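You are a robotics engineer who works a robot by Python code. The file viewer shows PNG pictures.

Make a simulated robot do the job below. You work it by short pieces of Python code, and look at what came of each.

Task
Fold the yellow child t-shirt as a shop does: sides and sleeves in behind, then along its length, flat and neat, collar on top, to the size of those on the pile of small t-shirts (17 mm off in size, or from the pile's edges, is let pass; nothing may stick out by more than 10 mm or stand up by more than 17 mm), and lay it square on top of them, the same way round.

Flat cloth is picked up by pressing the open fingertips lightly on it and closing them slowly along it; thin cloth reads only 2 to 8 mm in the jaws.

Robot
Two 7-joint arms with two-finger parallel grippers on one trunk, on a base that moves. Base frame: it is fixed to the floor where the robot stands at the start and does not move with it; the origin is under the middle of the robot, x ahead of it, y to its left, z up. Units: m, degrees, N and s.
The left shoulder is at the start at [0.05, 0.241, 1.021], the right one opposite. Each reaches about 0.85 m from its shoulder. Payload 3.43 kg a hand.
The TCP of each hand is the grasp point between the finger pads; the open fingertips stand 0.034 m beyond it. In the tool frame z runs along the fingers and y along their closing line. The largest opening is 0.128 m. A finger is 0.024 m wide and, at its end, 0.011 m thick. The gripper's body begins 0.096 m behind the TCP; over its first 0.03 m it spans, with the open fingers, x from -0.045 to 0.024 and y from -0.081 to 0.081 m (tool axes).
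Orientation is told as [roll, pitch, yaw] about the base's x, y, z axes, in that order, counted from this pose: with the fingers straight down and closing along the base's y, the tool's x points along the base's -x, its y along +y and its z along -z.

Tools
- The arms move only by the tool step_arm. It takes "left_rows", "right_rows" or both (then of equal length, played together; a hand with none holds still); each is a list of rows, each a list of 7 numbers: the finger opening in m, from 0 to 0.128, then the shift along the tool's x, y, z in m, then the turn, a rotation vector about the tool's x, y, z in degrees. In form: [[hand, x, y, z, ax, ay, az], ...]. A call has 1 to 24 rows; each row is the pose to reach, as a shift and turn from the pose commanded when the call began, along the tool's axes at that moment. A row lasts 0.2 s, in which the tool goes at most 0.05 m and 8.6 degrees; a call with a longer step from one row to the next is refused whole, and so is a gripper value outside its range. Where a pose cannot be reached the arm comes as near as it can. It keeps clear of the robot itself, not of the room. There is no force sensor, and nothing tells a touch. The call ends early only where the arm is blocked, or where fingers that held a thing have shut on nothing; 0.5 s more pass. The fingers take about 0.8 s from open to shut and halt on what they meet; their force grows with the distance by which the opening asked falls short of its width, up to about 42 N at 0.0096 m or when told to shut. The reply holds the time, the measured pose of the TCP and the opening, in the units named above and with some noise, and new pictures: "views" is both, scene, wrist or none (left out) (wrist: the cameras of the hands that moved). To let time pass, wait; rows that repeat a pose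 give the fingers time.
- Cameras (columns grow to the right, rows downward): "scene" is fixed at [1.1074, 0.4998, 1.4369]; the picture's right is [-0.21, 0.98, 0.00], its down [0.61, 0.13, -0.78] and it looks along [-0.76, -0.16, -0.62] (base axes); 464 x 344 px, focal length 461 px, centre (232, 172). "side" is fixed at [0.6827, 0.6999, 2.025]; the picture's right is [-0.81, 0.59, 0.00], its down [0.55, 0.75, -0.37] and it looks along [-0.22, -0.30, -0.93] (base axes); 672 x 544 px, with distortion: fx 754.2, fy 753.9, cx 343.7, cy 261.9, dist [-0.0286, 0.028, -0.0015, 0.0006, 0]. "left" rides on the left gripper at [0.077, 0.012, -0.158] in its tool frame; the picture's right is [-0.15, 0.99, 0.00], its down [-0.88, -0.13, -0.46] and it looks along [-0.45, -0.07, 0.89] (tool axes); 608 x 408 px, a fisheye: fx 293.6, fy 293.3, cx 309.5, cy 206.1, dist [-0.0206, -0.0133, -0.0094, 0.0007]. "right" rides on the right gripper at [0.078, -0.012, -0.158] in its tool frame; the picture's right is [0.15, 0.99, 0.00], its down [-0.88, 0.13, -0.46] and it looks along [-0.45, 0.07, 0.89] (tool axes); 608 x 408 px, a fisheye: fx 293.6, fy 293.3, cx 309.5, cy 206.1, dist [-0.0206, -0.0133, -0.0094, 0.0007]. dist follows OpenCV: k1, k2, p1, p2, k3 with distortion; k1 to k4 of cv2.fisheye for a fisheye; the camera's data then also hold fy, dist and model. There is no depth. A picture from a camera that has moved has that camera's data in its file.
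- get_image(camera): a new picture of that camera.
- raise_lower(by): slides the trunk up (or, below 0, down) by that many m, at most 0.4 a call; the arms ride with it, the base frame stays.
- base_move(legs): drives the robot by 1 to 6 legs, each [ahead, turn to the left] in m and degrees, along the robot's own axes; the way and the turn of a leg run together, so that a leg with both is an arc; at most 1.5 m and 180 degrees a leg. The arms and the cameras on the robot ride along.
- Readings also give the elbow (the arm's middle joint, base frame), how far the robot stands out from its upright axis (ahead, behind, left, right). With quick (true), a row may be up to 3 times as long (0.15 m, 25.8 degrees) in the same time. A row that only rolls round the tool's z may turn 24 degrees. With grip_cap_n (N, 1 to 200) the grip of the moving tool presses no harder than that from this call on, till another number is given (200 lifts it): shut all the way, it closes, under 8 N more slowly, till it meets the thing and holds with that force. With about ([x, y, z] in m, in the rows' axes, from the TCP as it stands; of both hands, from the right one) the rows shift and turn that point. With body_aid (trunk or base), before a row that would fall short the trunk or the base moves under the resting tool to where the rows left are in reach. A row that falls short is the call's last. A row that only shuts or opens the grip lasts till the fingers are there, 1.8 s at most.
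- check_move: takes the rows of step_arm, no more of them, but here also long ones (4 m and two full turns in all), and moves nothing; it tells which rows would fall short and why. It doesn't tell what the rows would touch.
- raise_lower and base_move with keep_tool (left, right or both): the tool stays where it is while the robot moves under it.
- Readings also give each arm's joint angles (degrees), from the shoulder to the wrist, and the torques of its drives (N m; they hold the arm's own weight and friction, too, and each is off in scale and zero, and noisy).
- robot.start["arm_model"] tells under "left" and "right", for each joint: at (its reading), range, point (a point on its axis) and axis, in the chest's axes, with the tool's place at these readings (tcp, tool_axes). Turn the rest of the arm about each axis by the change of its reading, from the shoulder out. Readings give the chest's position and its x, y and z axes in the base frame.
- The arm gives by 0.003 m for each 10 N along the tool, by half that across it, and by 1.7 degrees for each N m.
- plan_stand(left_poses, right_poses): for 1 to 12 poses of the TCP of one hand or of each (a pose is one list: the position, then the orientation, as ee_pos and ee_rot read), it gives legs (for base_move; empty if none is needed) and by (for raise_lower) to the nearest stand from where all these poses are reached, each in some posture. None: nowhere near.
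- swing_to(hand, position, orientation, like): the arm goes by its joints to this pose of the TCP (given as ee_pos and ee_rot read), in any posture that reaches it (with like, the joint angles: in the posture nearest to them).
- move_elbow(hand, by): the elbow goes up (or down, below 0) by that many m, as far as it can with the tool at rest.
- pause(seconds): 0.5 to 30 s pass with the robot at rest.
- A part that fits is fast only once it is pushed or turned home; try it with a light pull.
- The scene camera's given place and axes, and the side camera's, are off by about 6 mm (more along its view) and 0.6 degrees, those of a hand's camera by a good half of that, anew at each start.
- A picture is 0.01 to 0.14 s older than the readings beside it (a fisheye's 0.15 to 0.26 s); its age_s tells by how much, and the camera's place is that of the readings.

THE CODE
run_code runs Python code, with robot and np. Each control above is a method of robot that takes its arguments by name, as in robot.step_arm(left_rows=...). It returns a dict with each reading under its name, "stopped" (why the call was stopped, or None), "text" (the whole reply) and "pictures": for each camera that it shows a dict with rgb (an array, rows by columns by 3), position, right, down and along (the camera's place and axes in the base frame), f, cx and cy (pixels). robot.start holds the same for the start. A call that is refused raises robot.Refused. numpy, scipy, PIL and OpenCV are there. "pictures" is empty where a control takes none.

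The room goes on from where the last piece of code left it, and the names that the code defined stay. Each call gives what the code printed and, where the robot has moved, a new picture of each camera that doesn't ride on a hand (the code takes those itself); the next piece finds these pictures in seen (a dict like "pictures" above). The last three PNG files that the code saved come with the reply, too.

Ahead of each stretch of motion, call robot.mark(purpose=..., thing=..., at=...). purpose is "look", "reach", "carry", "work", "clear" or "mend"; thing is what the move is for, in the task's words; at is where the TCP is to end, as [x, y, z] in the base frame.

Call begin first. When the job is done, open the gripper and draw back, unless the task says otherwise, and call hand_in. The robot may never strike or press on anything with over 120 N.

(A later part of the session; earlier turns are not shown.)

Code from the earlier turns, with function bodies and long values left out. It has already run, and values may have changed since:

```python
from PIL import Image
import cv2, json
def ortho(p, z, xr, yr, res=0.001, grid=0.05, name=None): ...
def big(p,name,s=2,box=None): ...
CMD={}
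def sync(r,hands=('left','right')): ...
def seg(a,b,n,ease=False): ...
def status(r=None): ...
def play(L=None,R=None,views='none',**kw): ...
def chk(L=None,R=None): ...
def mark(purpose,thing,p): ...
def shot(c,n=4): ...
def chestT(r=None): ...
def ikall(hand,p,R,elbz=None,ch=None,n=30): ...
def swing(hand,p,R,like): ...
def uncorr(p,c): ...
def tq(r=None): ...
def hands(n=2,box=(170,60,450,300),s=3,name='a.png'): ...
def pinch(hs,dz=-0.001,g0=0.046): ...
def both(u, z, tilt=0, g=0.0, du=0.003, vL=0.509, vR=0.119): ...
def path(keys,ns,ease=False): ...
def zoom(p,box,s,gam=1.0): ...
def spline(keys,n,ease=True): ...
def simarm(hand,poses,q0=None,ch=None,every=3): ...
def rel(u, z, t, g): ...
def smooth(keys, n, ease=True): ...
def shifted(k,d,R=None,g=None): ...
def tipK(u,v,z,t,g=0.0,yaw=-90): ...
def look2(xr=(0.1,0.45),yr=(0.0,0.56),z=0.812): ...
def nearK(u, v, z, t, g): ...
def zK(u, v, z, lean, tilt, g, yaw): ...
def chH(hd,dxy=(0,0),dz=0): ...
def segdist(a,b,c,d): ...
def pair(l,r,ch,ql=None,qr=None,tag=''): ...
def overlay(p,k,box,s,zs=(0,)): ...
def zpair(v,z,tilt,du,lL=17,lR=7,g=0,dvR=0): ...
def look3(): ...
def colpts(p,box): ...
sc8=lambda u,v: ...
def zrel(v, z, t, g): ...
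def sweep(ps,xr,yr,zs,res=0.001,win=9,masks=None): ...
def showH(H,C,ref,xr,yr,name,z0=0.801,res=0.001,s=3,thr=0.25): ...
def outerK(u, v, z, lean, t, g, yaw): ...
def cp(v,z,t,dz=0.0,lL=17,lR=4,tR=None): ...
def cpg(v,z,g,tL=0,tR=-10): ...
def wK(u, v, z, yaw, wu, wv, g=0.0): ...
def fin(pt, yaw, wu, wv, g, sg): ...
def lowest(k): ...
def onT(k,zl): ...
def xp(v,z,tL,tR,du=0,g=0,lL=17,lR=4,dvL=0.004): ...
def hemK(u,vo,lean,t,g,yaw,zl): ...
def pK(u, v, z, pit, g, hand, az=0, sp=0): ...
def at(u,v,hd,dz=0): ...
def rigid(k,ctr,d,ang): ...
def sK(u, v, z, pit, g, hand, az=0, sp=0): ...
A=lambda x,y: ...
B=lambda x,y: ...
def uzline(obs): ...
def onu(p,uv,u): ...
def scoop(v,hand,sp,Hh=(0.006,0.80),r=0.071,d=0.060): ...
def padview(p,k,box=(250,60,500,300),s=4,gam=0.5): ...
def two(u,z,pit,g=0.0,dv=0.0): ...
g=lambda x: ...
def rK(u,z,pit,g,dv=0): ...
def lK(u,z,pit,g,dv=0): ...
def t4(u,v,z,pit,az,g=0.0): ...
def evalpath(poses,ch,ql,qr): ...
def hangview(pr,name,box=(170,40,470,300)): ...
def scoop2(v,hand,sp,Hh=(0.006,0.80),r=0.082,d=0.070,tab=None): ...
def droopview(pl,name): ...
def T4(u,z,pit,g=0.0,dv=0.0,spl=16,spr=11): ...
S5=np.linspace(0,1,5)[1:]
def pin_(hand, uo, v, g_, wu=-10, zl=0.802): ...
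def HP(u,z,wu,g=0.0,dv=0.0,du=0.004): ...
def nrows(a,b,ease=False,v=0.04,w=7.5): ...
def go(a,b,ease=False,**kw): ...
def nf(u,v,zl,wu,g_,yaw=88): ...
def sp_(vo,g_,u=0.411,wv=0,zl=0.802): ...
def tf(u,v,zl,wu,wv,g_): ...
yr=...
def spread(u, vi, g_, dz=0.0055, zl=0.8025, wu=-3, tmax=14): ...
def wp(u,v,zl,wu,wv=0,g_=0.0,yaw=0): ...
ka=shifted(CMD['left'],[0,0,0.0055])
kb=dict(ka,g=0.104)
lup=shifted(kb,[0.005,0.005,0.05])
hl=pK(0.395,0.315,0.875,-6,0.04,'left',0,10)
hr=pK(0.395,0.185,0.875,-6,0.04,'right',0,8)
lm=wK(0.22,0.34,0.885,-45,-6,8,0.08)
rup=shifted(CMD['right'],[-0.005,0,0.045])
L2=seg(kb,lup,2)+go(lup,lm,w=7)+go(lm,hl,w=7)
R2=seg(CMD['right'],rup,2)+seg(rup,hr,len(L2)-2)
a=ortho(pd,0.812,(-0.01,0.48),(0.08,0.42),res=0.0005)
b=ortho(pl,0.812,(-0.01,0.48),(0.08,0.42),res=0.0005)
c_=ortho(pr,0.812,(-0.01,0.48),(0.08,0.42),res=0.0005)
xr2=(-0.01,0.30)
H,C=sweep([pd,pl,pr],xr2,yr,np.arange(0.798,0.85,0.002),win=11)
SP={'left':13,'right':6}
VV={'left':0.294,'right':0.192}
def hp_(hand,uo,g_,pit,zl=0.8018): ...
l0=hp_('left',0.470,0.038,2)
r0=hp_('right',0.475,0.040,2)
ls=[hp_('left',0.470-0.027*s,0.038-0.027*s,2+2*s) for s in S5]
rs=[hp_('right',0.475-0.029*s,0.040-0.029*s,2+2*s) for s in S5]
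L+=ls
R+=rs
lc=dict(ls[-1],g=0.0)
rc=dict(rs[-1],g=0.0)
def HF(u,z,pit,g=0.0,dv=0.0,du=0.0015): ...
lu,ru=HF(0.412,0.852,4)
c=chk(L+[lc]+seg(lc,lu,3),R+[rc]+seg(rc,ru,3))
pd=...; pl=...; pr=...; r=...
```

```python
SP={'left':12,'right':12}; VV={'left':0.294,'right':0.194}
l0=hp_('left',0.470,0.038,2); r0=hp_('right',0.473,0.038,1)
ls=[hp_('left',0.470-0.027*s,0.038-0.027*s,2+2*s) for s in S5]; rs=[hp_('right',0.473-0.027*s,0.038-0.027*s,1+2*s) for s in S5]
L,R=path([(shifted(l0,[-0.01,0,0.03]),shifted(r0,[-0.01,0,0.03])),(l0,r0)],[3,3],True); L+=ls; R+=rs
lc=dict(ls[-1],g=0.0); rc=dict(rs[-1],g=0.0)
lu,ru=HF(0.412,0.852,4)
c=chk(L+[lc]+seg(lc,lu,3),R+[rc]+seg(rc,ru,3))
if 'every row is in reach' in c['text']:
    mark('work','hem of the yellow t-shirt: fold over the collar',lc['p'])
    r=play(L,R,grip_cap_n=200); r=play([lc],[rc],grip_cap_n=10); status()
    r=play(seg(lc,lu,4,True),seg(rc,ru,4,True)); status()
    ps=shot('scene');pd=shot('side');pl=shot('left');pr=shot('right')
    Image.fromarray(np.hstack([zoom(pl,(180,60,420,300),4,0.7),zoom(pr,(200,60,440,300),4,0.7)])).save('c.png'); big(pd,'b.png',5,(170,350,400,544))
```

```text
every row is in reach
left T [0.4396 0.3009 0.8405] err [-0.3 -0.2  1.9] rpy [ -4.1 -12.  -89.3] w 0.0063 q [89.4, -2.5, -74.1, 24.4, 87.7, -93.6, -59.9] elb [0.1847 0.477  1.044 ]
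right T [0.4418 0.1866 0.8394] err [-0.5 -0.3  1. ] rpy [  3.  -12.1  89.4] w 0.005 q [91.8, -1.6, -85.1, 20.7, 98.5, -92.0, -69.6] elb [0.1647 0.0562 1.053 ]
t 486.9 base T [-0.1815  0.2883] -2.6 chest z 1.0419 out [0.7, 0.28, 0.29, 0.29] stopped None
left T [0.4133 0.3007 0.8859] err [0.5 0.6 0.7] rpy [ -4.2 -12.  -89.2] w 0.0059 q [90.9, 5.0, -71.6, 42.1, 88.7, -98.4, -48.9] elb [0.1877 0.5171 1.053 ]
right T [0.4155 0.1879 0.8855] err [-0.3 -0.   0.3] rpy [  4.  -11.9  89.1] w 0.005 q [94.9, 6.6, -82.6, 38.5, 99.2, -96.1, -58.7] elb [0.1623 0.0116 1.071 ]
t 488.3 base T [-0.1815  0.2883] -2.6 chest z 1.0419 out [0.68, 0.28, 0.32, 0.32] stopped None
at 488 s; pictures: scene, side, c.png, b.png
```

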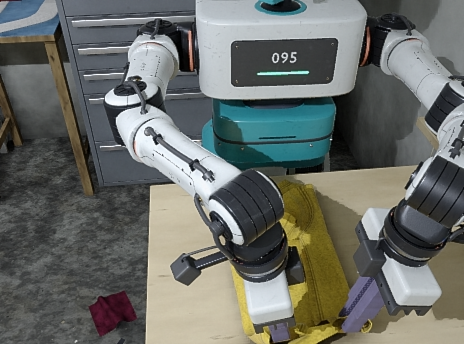

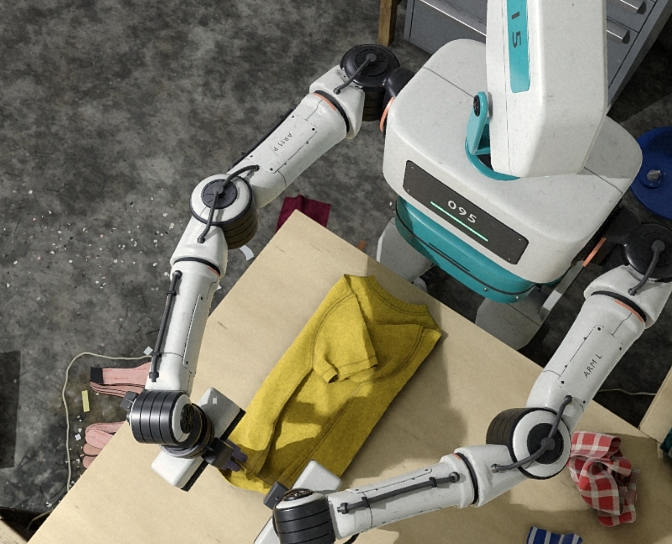

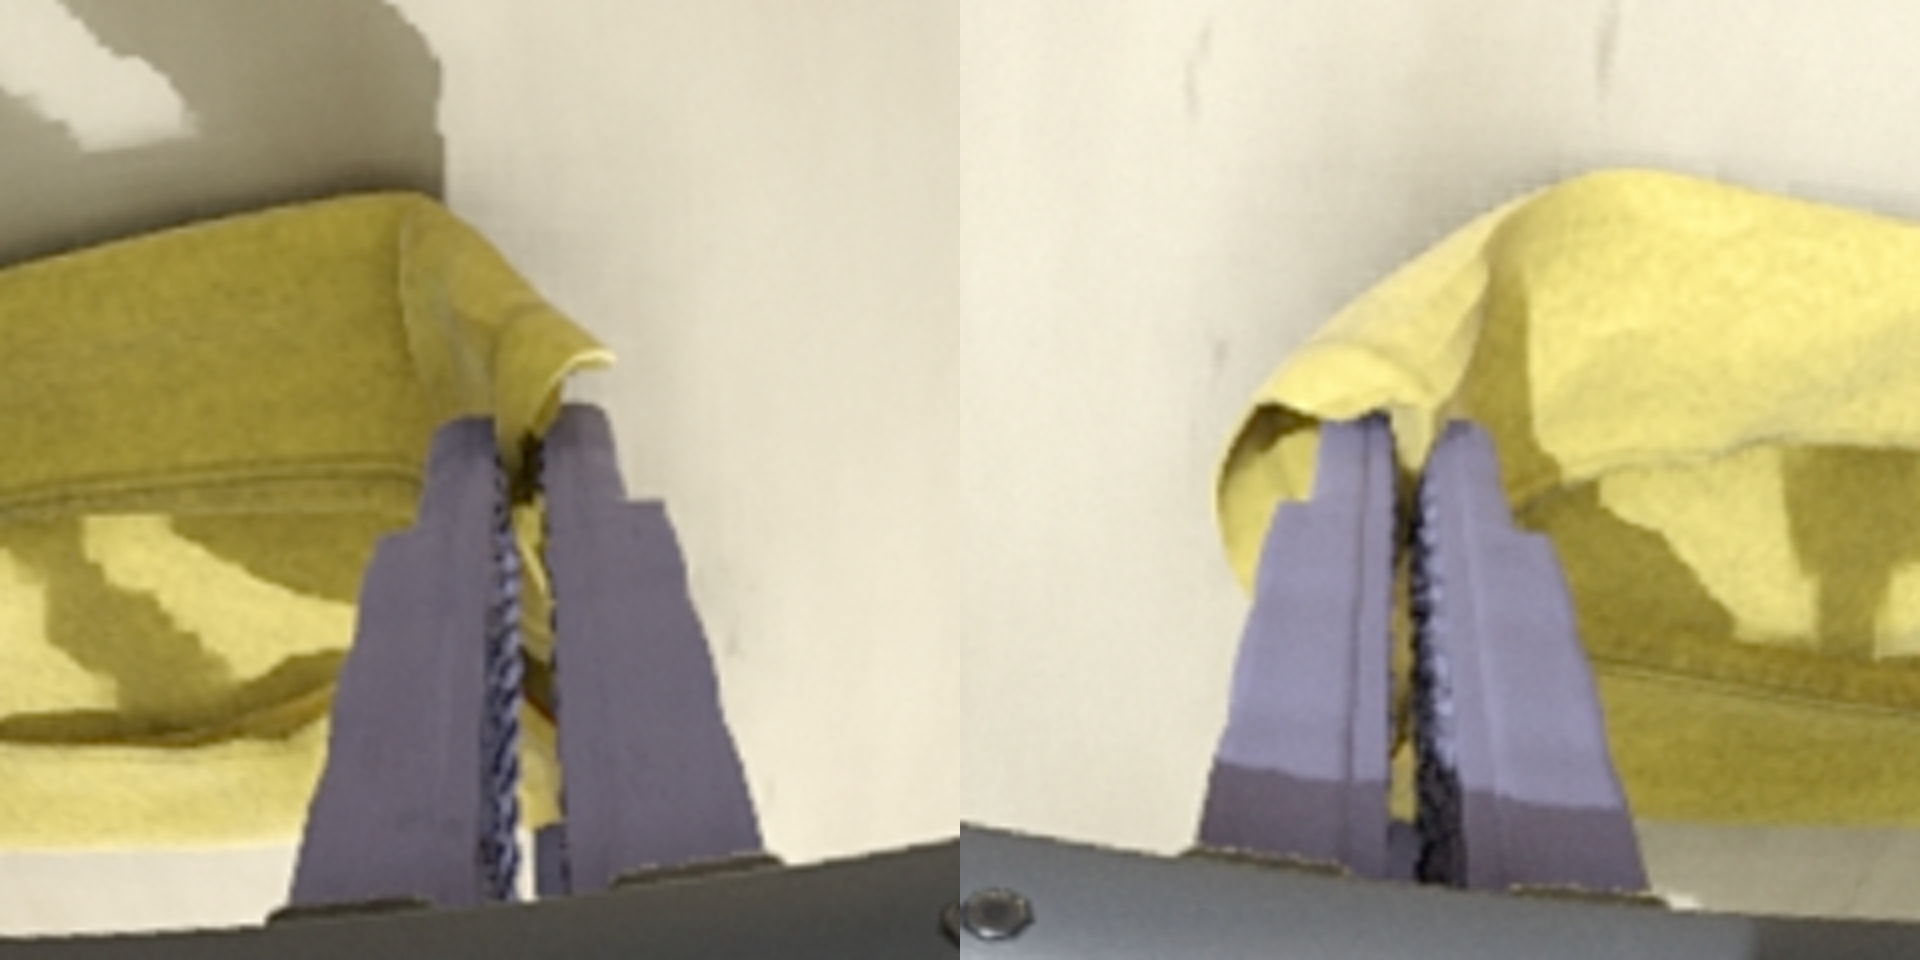

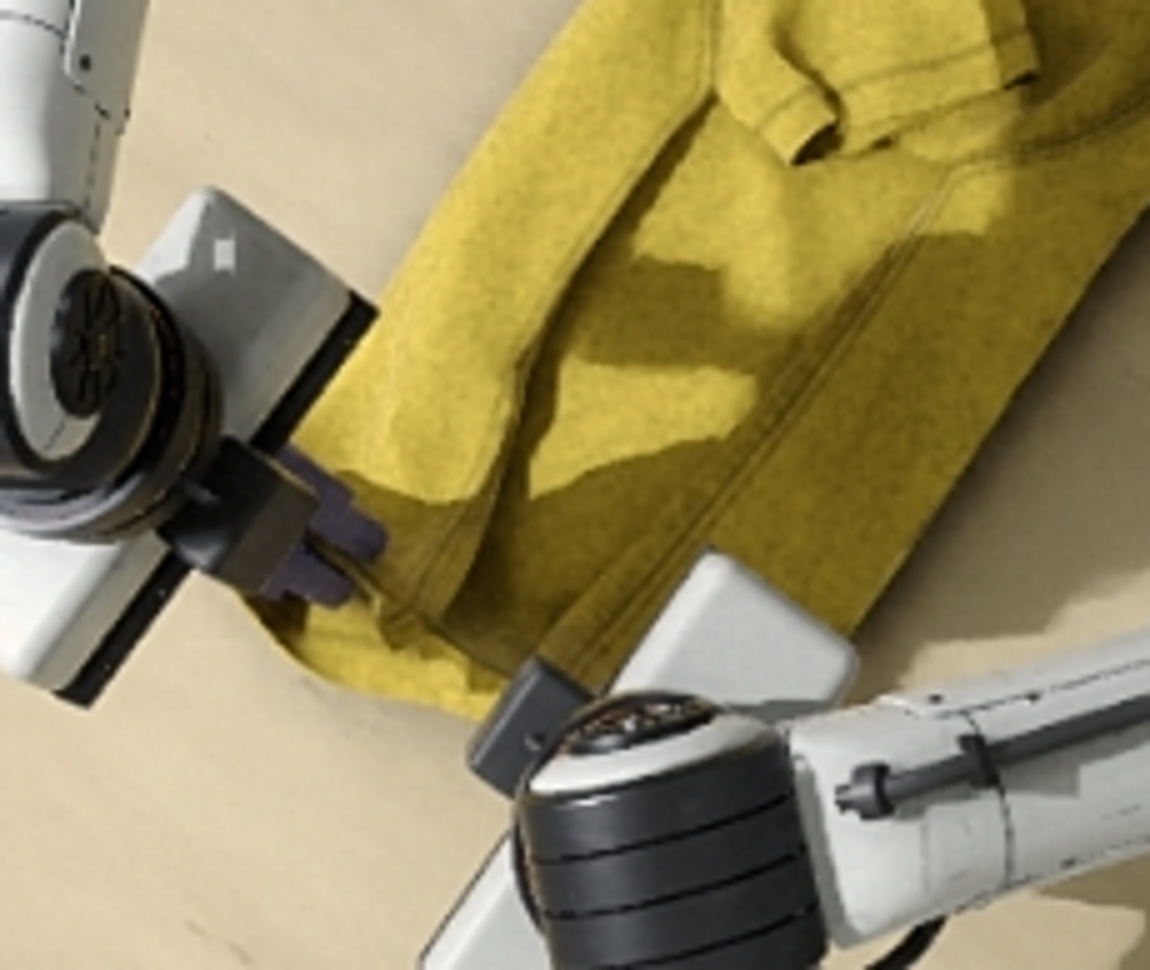

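```python
L,R=path([HF(0.372,0.903,3),HF(0.325,0.955,0,dv=-0.003)],[3,3])
c=chk(L,R)
if 'every row is in reach' in c['text']:
    mark('work','hem of the yellow t-shirt: fold over the collar',[0.07,0.24,0.87])
    r=play(L,R)
    r=robot.base_move(legs=[[-0.135,0]]); sync(r); status()
    ps=shot('scene');pd=shot('side');pl=shot('left');pr=shot('right')
    a=ortho(pd,0.812,(-0.01,0.36),(0.08,0.42),res=0.0005); b=ortho(pl,0.812,(-0.01,0.36),(0.08,0.42),res=0.0005); c_=ortho(pr,0.812,(-0.01,0.36),(0.08,0.42),res=0.0005)
    Image.fromarray(g(np.hstack([a,b,c_]))).resize((1940,704)).save('a.png'); big(ps,'b.png',6,(170,110,400,310))
```

```text
every row is in reach
left T [0.1891 0.3057 0.9882] err [0. 0. 0.] rpy [  0.1 -12.2 -89.6] w 0.0059 q [98.8, 16.7, -69.9, 74.4, 98.1, -103.0, -25.5] elb [0.0429 0.5883 1.096 ]
right T [0.1926 0.1932 0.9881] err [0. 0. 0.] rpy [  0.  -12.   90.2] w 0.005 q [103.8, 22.5, -78.7, 73.7, 105.7, -99.8, -36.9] elb [ 0.0016 -0.0639  1.117 ]
t 491.6 base T [-0.3183  0.2923] -2.5 chest z 1.0428 out [0.58, 0.28, 0.38, 0.41] stopped None
at 492 s; pictures: scene, side, a.png, b.png
```

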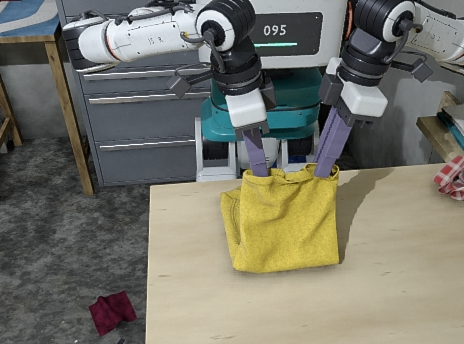

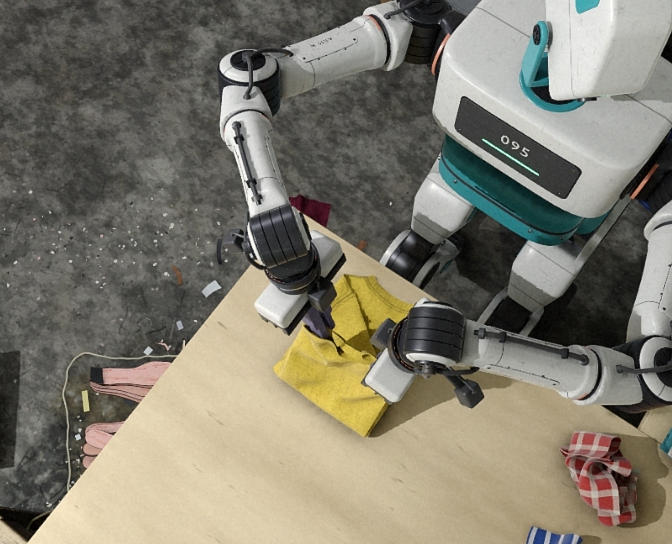

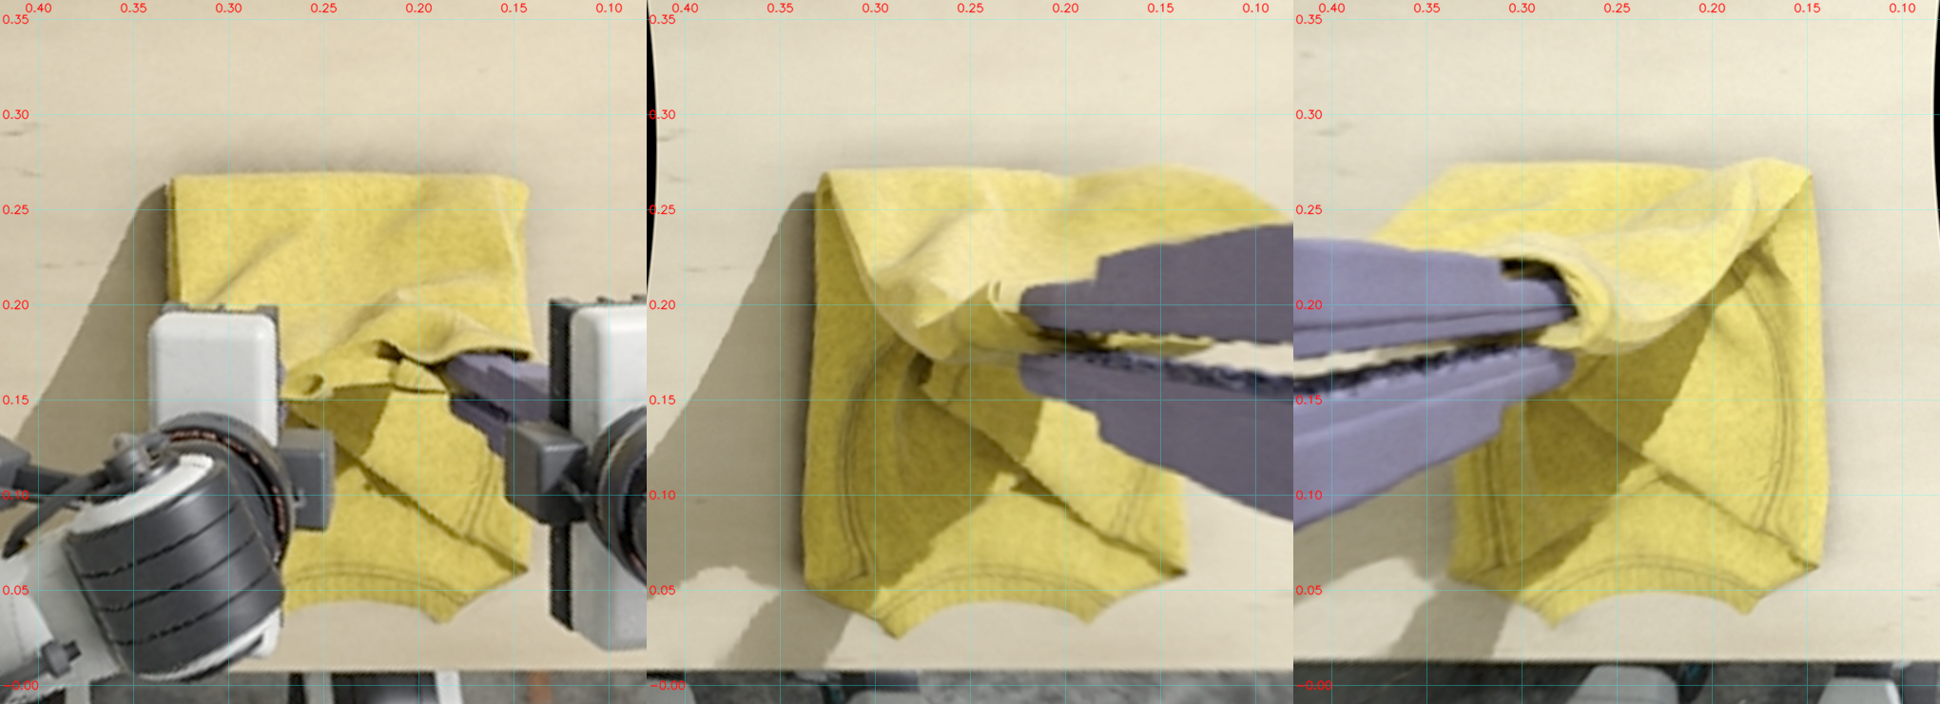

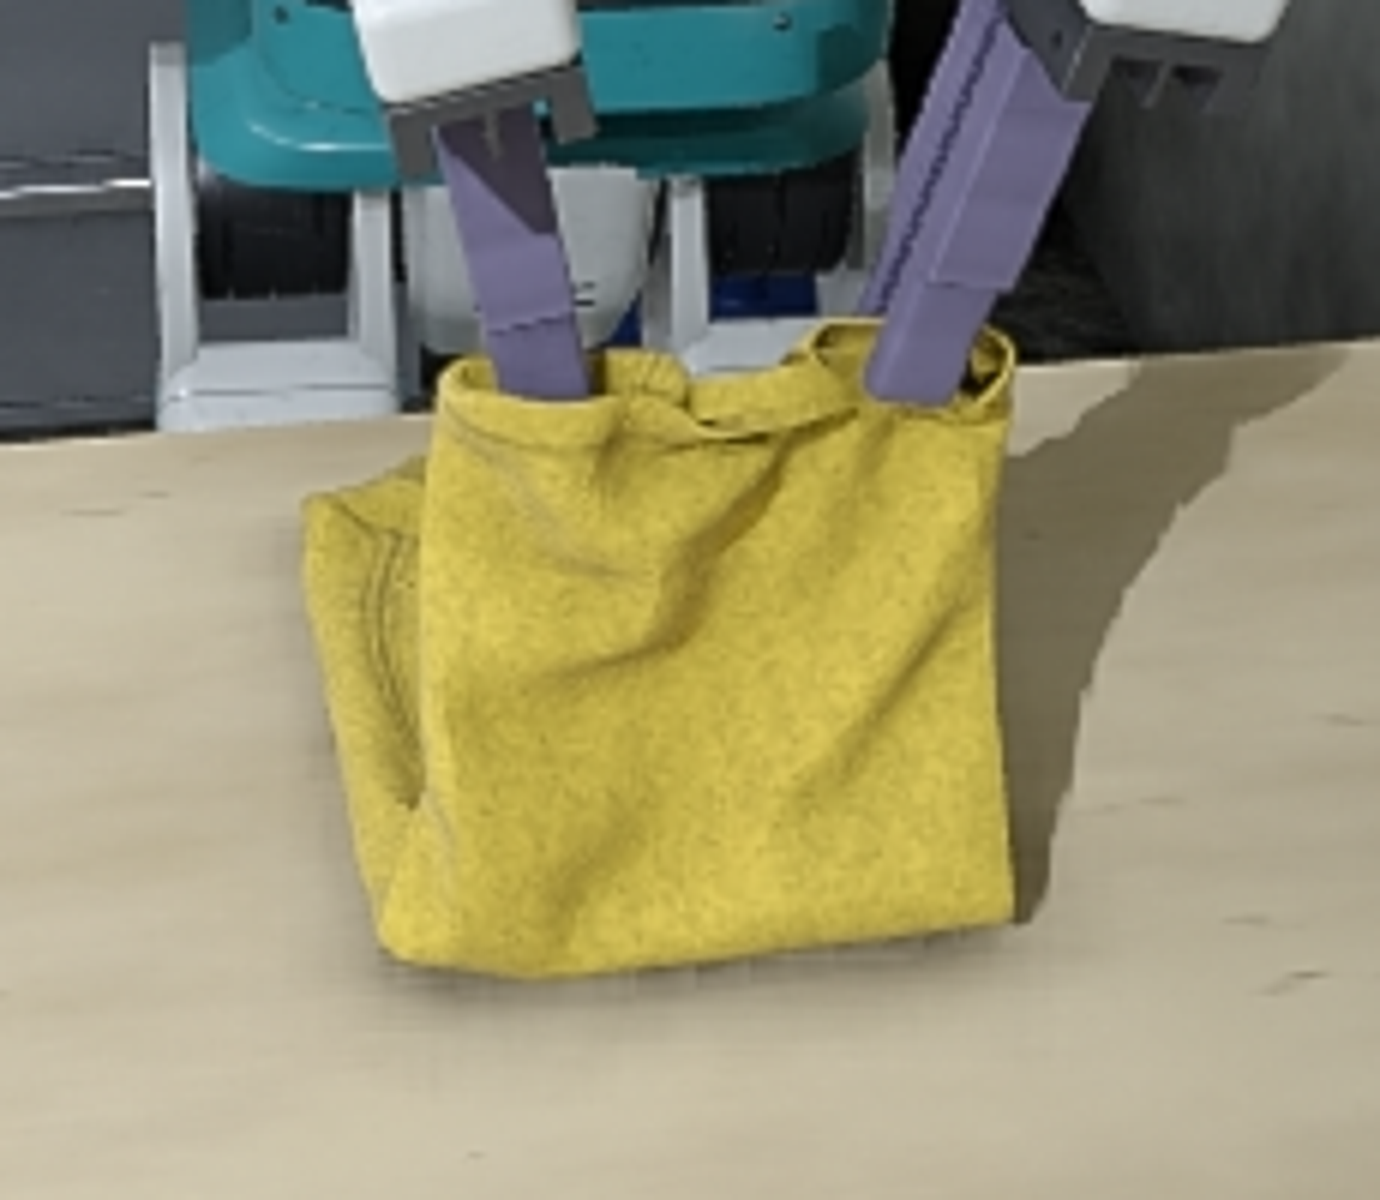

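```python
CMD['left']['g']=0.0; CMD['right']['g']=0.0
def HG(u,z,pit,g=0.0,vl=0.2905,vr=0.1865): return pK(u-0.002,vl,z,pit,g,'left',0,12),pK(u+0.002,vr,z,pit,g,'right',0,12)
L,R=path([HG(0.15,0.918,-6,vl=0.295,vr=0.193),HG(0.108,0.872,-13,vl=0.292,vr=0.189),HG(0.082,0.842,-18)],[3,3,4])
c=chk(L,R)
if 'every row is in reach' in c['text']:
    r=play(L,R); status()
    ps=shot('scene');pd=shot('side');pl=shot('left');pr=shot('right')
    a=ortho(pd,0.82,(-0.01,0.30),(0.08,0.42),res=0.0005); b=ortho(pl,0.82,(-0.01,0.30),(0.08,0.42),res=0.0005); c_=ortho(pr,0.82,(-0.01,0.30),(0.08,0.42),res=0.0005)
    Image.fromarray(g(np.hstack([a,b,c_]))).resize((1940,590)).save('a.png'); big(ps,'b.png',6,(170,110,400,310))
```

```text
every row is in reach
left T [0.0692 0.2979 0.8739] err [-0.5  0.4  0.3] rpy [ 18.2 -11.7 -93.9] w 0.0059 q [88.0, 27.1, -77.7, 124.8, 75.6, -90.8, 6.6] elb [0.0324 0.6415 1.038 ]
right T [0.0736 0.1796 0.8728] err [-0.2  0.2 -0.8] rpy [-18.1 -11.5  93.8] w 0.005 q [94.3, 44.3, -83.9, 129.2, 82.4, -80.7, -8.5] elb [-0.0533 -0.1636  1.063 ]
t 494.1 base T [-0.3188  0.2923] -2.5 chest z 1.0435 out [0.43, 0.28, 0.43, 0.5] stopped None
at 495 s; pictures: scene, side, a.png, b.png
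```

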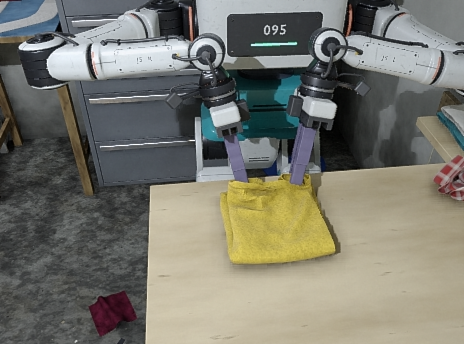

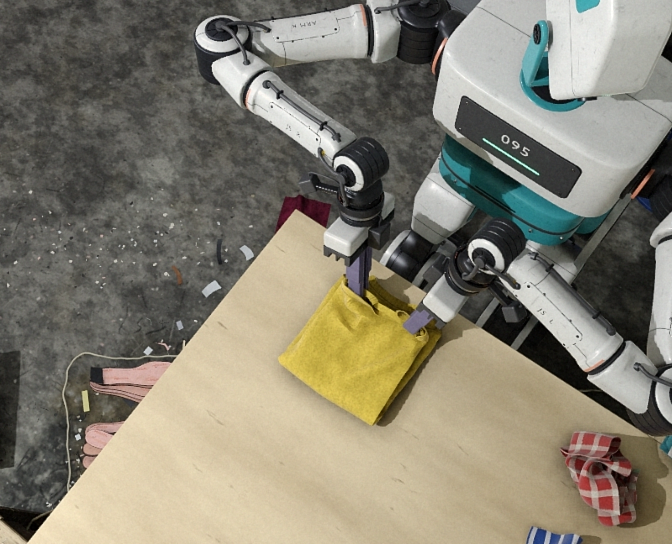

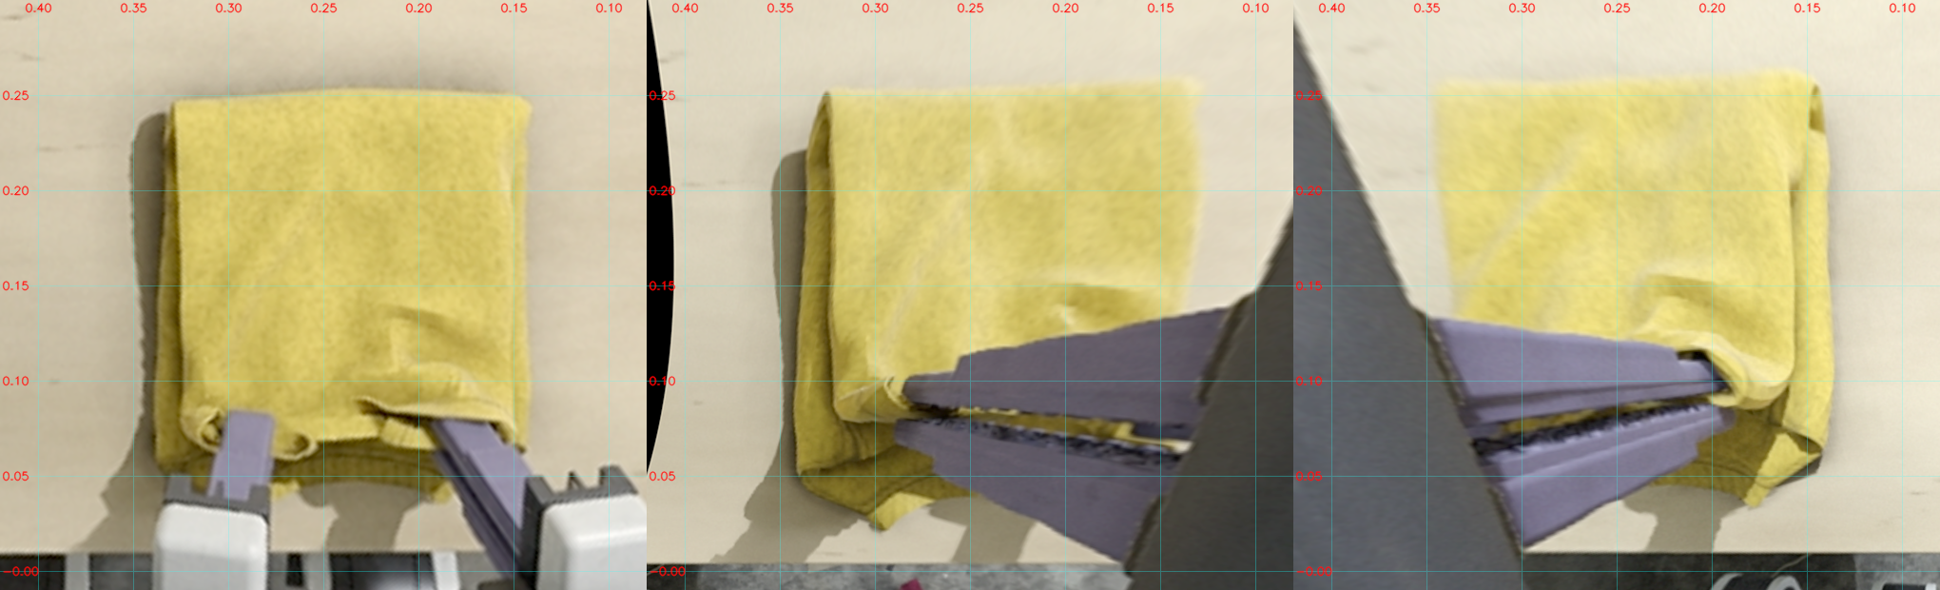

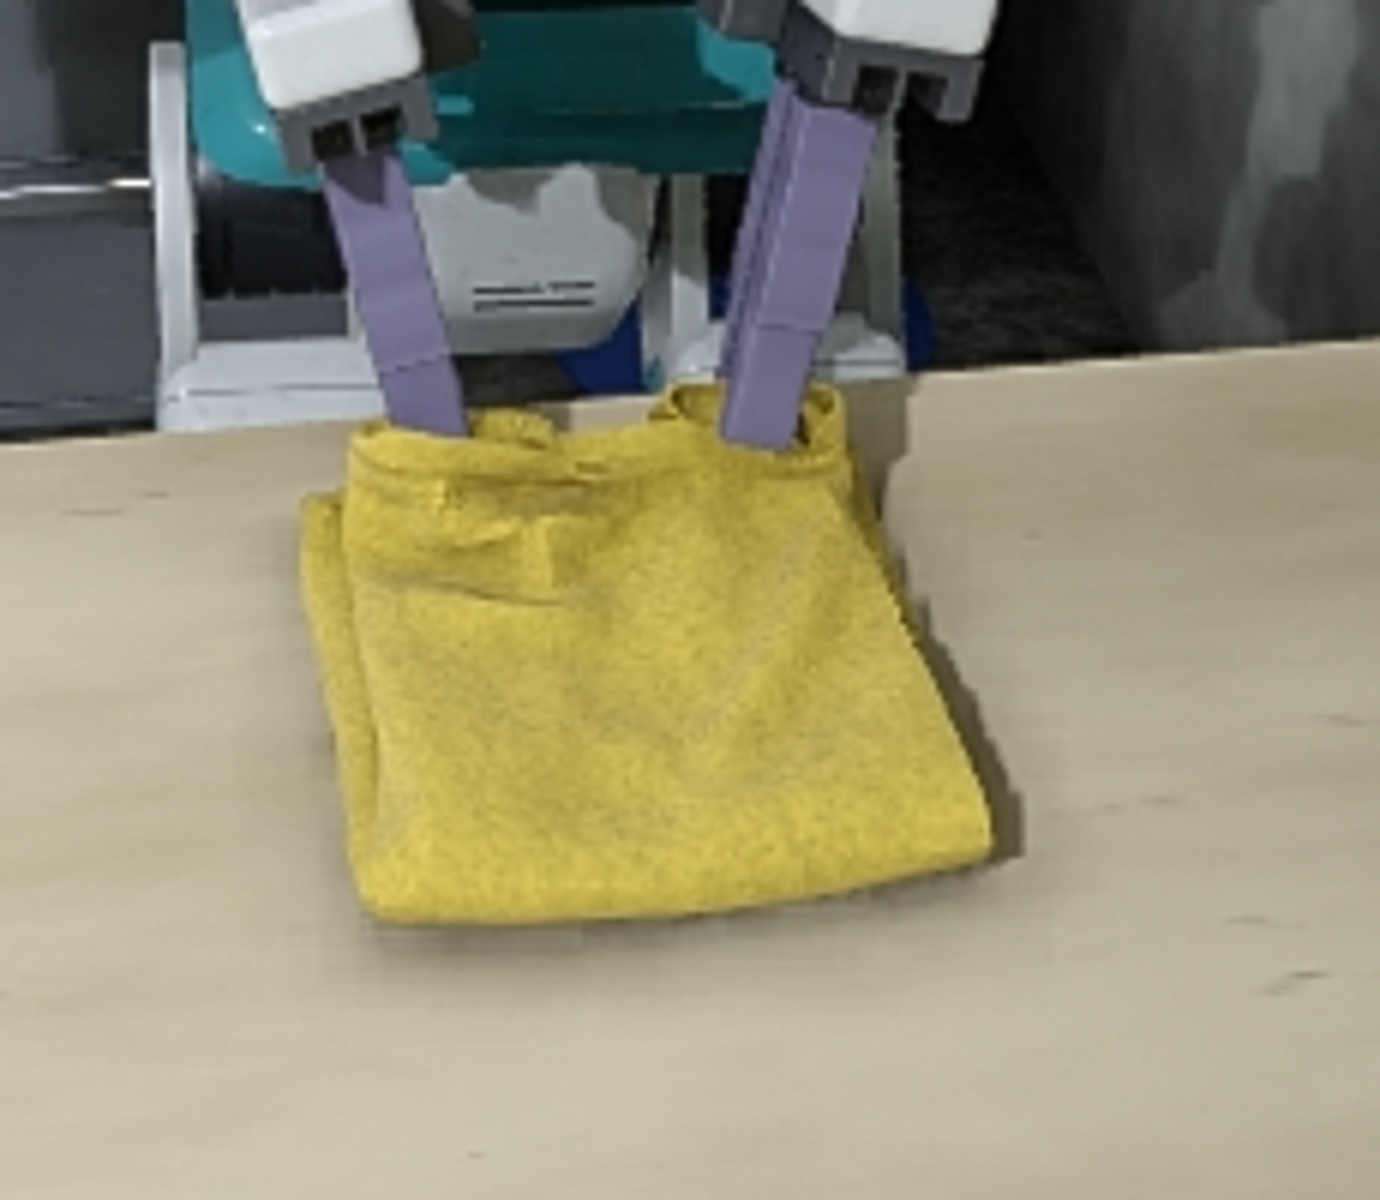

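```python
ke=(pK(0.10,0.40,0.91,-4,0.03,'left',0,14),pK(0.10,0.08,0.91,-4,0.03,'right',0,14))
L,R=path([HG(0.082,0.835,-15),HG(0.075,0.833,-8,0.024),HG(0.045,0.826,0,0.024),HG(0.024,0.826,3,0.024),HG(0.028,0.868,3,0.03),ke],[1,3,3,2,2,5])
c=chk(L,R)
if 'every row is in reach' in c['text']:
    mark('work','hem of the yellow t-shirt: set down and let go',[0.03,0.24,0.86])
    r=play(L,R,grip_cap_n=200); status()
    ps=shot('scene');pd=shot('side');pl=shot('left');pr=shot('right')
    xr=(-0.0,0.28); yr=(0.10,0.38)
    H,C=sweep([pd,ps,pl,pr],xr,yr,np.arange(0.798,0.865,0.002),win=11); showH(H,C,pd,xr,yr,'a.png',thr=0.15,s=3)
    big(ps,'b.png',7,(190,150,370,290))
    Image.fromarray(np.hstack([zoom(pl,(180,100,440,300),3.6,0.7),zoom(pr,(180,100,440,300),3.6,0.7)])).save('c.png')
```

```text
every row is in reach
left T [0.0973 0.4086 0.9429] err [-0.4  0.3 -0. ] rpy [  4.1 -14.  -91.2] w 0.03 q [89.1, 44.1, -63.9, 113.4, 100.3, -98.9, -16.9] elb [-0.0137  0.7236  1.048 ]
right T [0.0971 0.071  0.9428] err [-0.6 -0.8 -0.1] rpy [ -4.  -14.2  91.2] w 0.03 q [97.9, 55.8, -75.6, 109.6, 107.0, -94.3, -35.9] elb [-0.1018 -0.2041  1.074 ]
t 501.1 base T [-0.3208  0.2936] -2.6 chest z 1.0433 out [0.49, 0.28, 0.51, 0.55] stopped None
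at 501 s; pictures: scene, side, a.png, b.png, c.png
```

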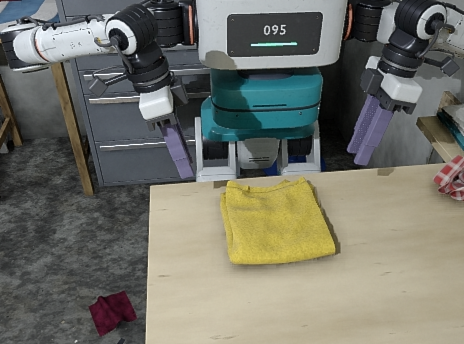

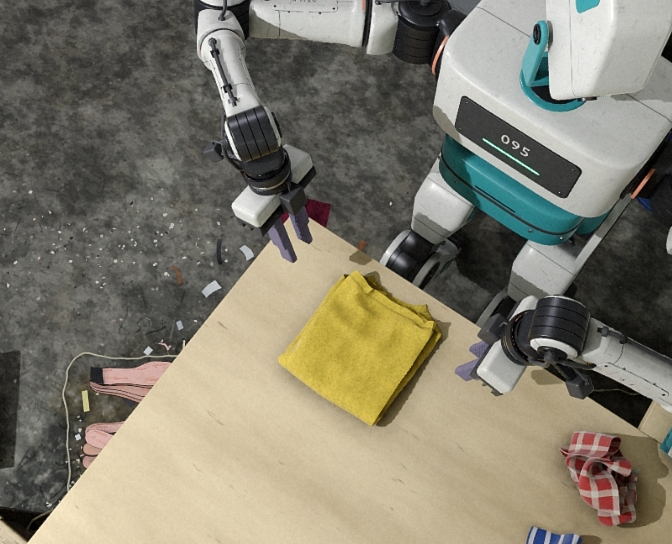

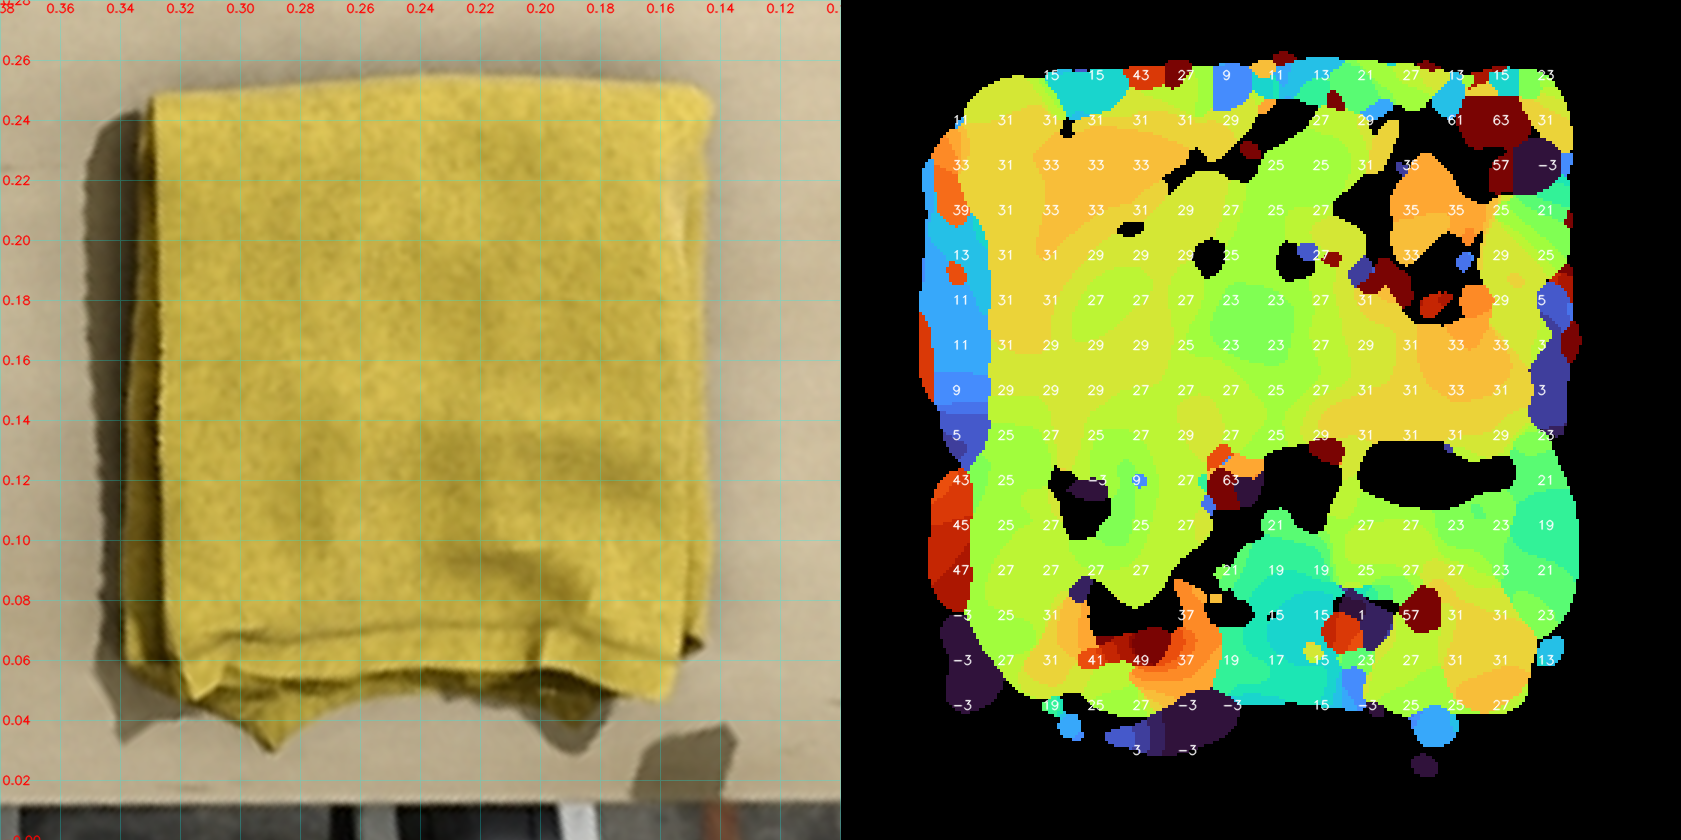

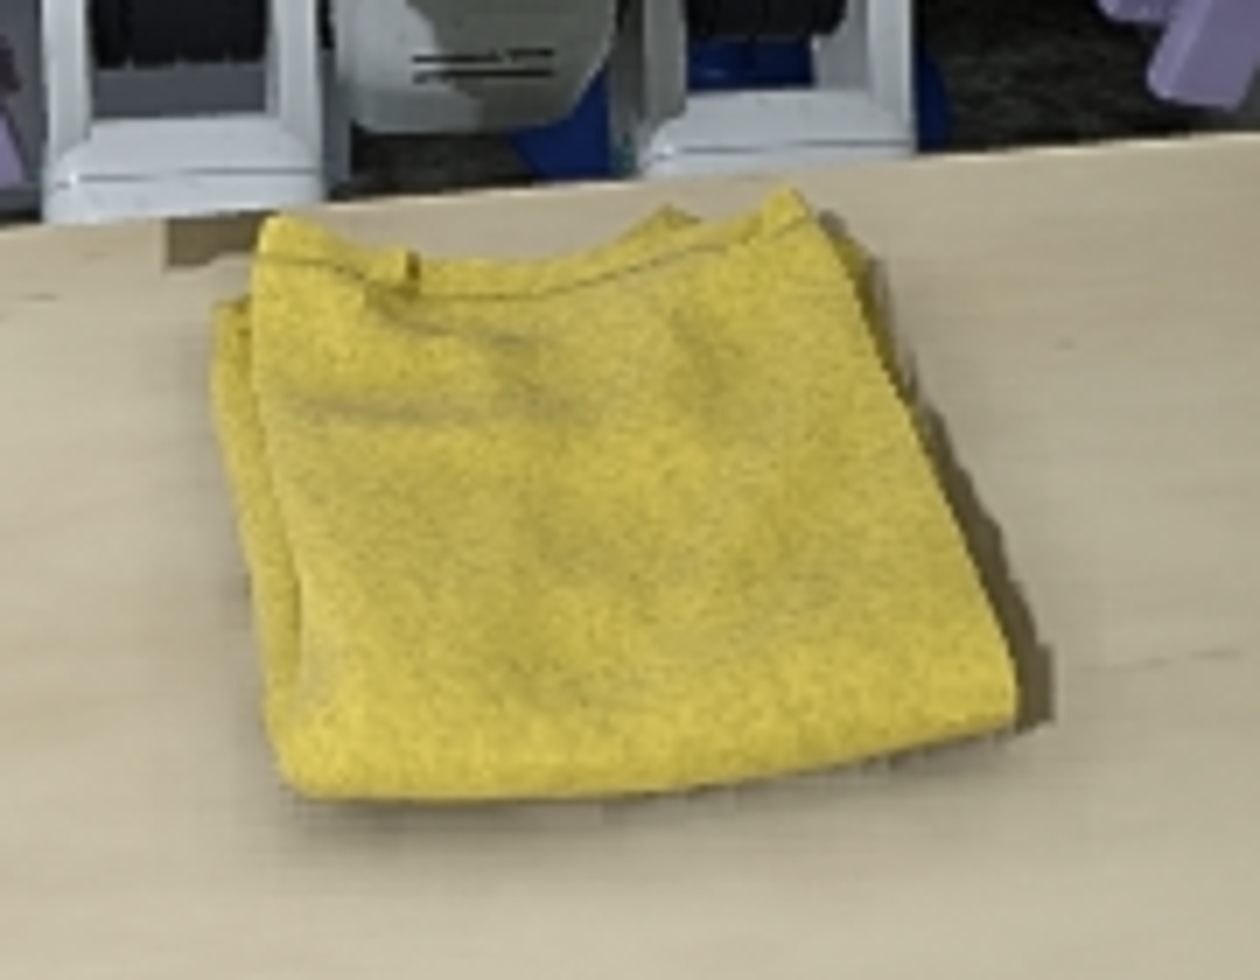

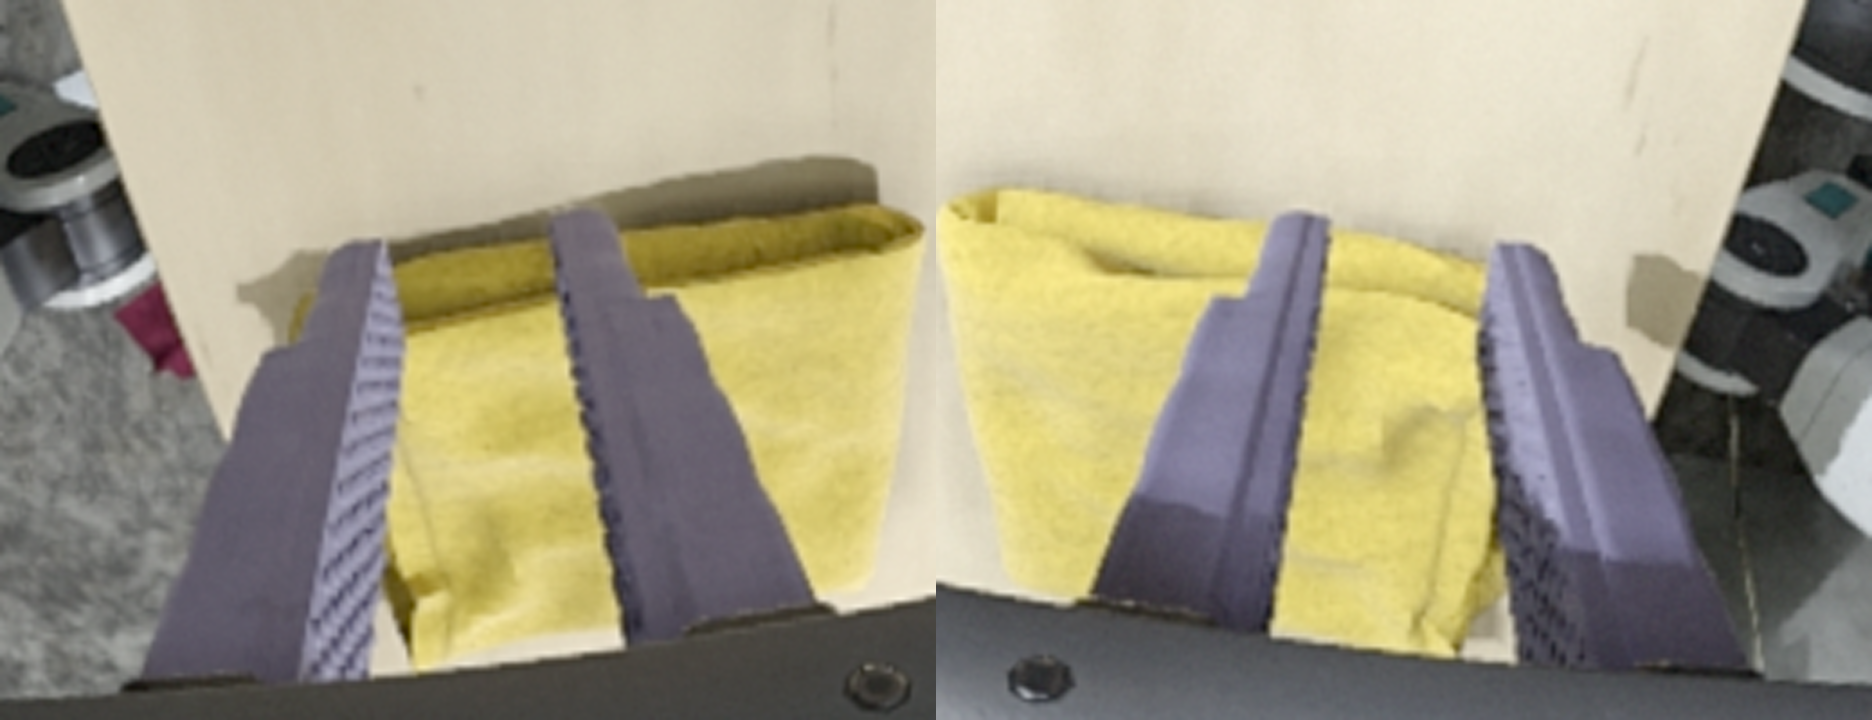

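```python
import inspect, linecache, time
status()
```

```text
left T [0.0973 0.4086 0.9429] err [-0.4  0.3 -0. ] rpy [  4.1 -14.  -91.2] w 0.03 q [89.1, 44.1, -63.9, 113.4, 100.3, -98.9, -16.9] elb [-0.0137  0.7236  1.048 ]
right T [0.0971 0.071  0.9428] err [-0.6 -0.8 -0.1] rpy [ -4.  -14.2  91.2] w 0.03 q [97.9, 55.8, -75.6, 109.6, 107.0, -94.3, -35.9] elb [-0.1018 -0.2041  1.074 ]
t 501.1 base T [-0.3208  0.2936] -2.6 chest z 1.0433 out [0.49, 0.28, 0.51, 0.55] stopped None
at 501 s; pictures: none, as the robot has not moved
```

```python
pl=shot('left');pr=shot('right');ps=shot('side');pc=shot('scene')
Image.fromarray(np.hstack([g(pl['rgb']),g(pr['rgb'])])).resize((1824,612)).save('a.png')
xr=(-0.02,0.30);yr=(0.10,0.38)
H,C=sweep([pl,pr,ps],xr,yr,np.arange(0.80,0.856,0.002),win=11); showH(H,C,pl,xr,yr,'b.png',thr=0.25,s=3)
Image.fromarray(np.hstack([cv2.resize(ps['rgb'],(840,680)),cv2.resize(pc['rgb'],(917,680))])).save('c.png')
```

```text
at 501 s; pictures: a.png, b.png, c.png
```

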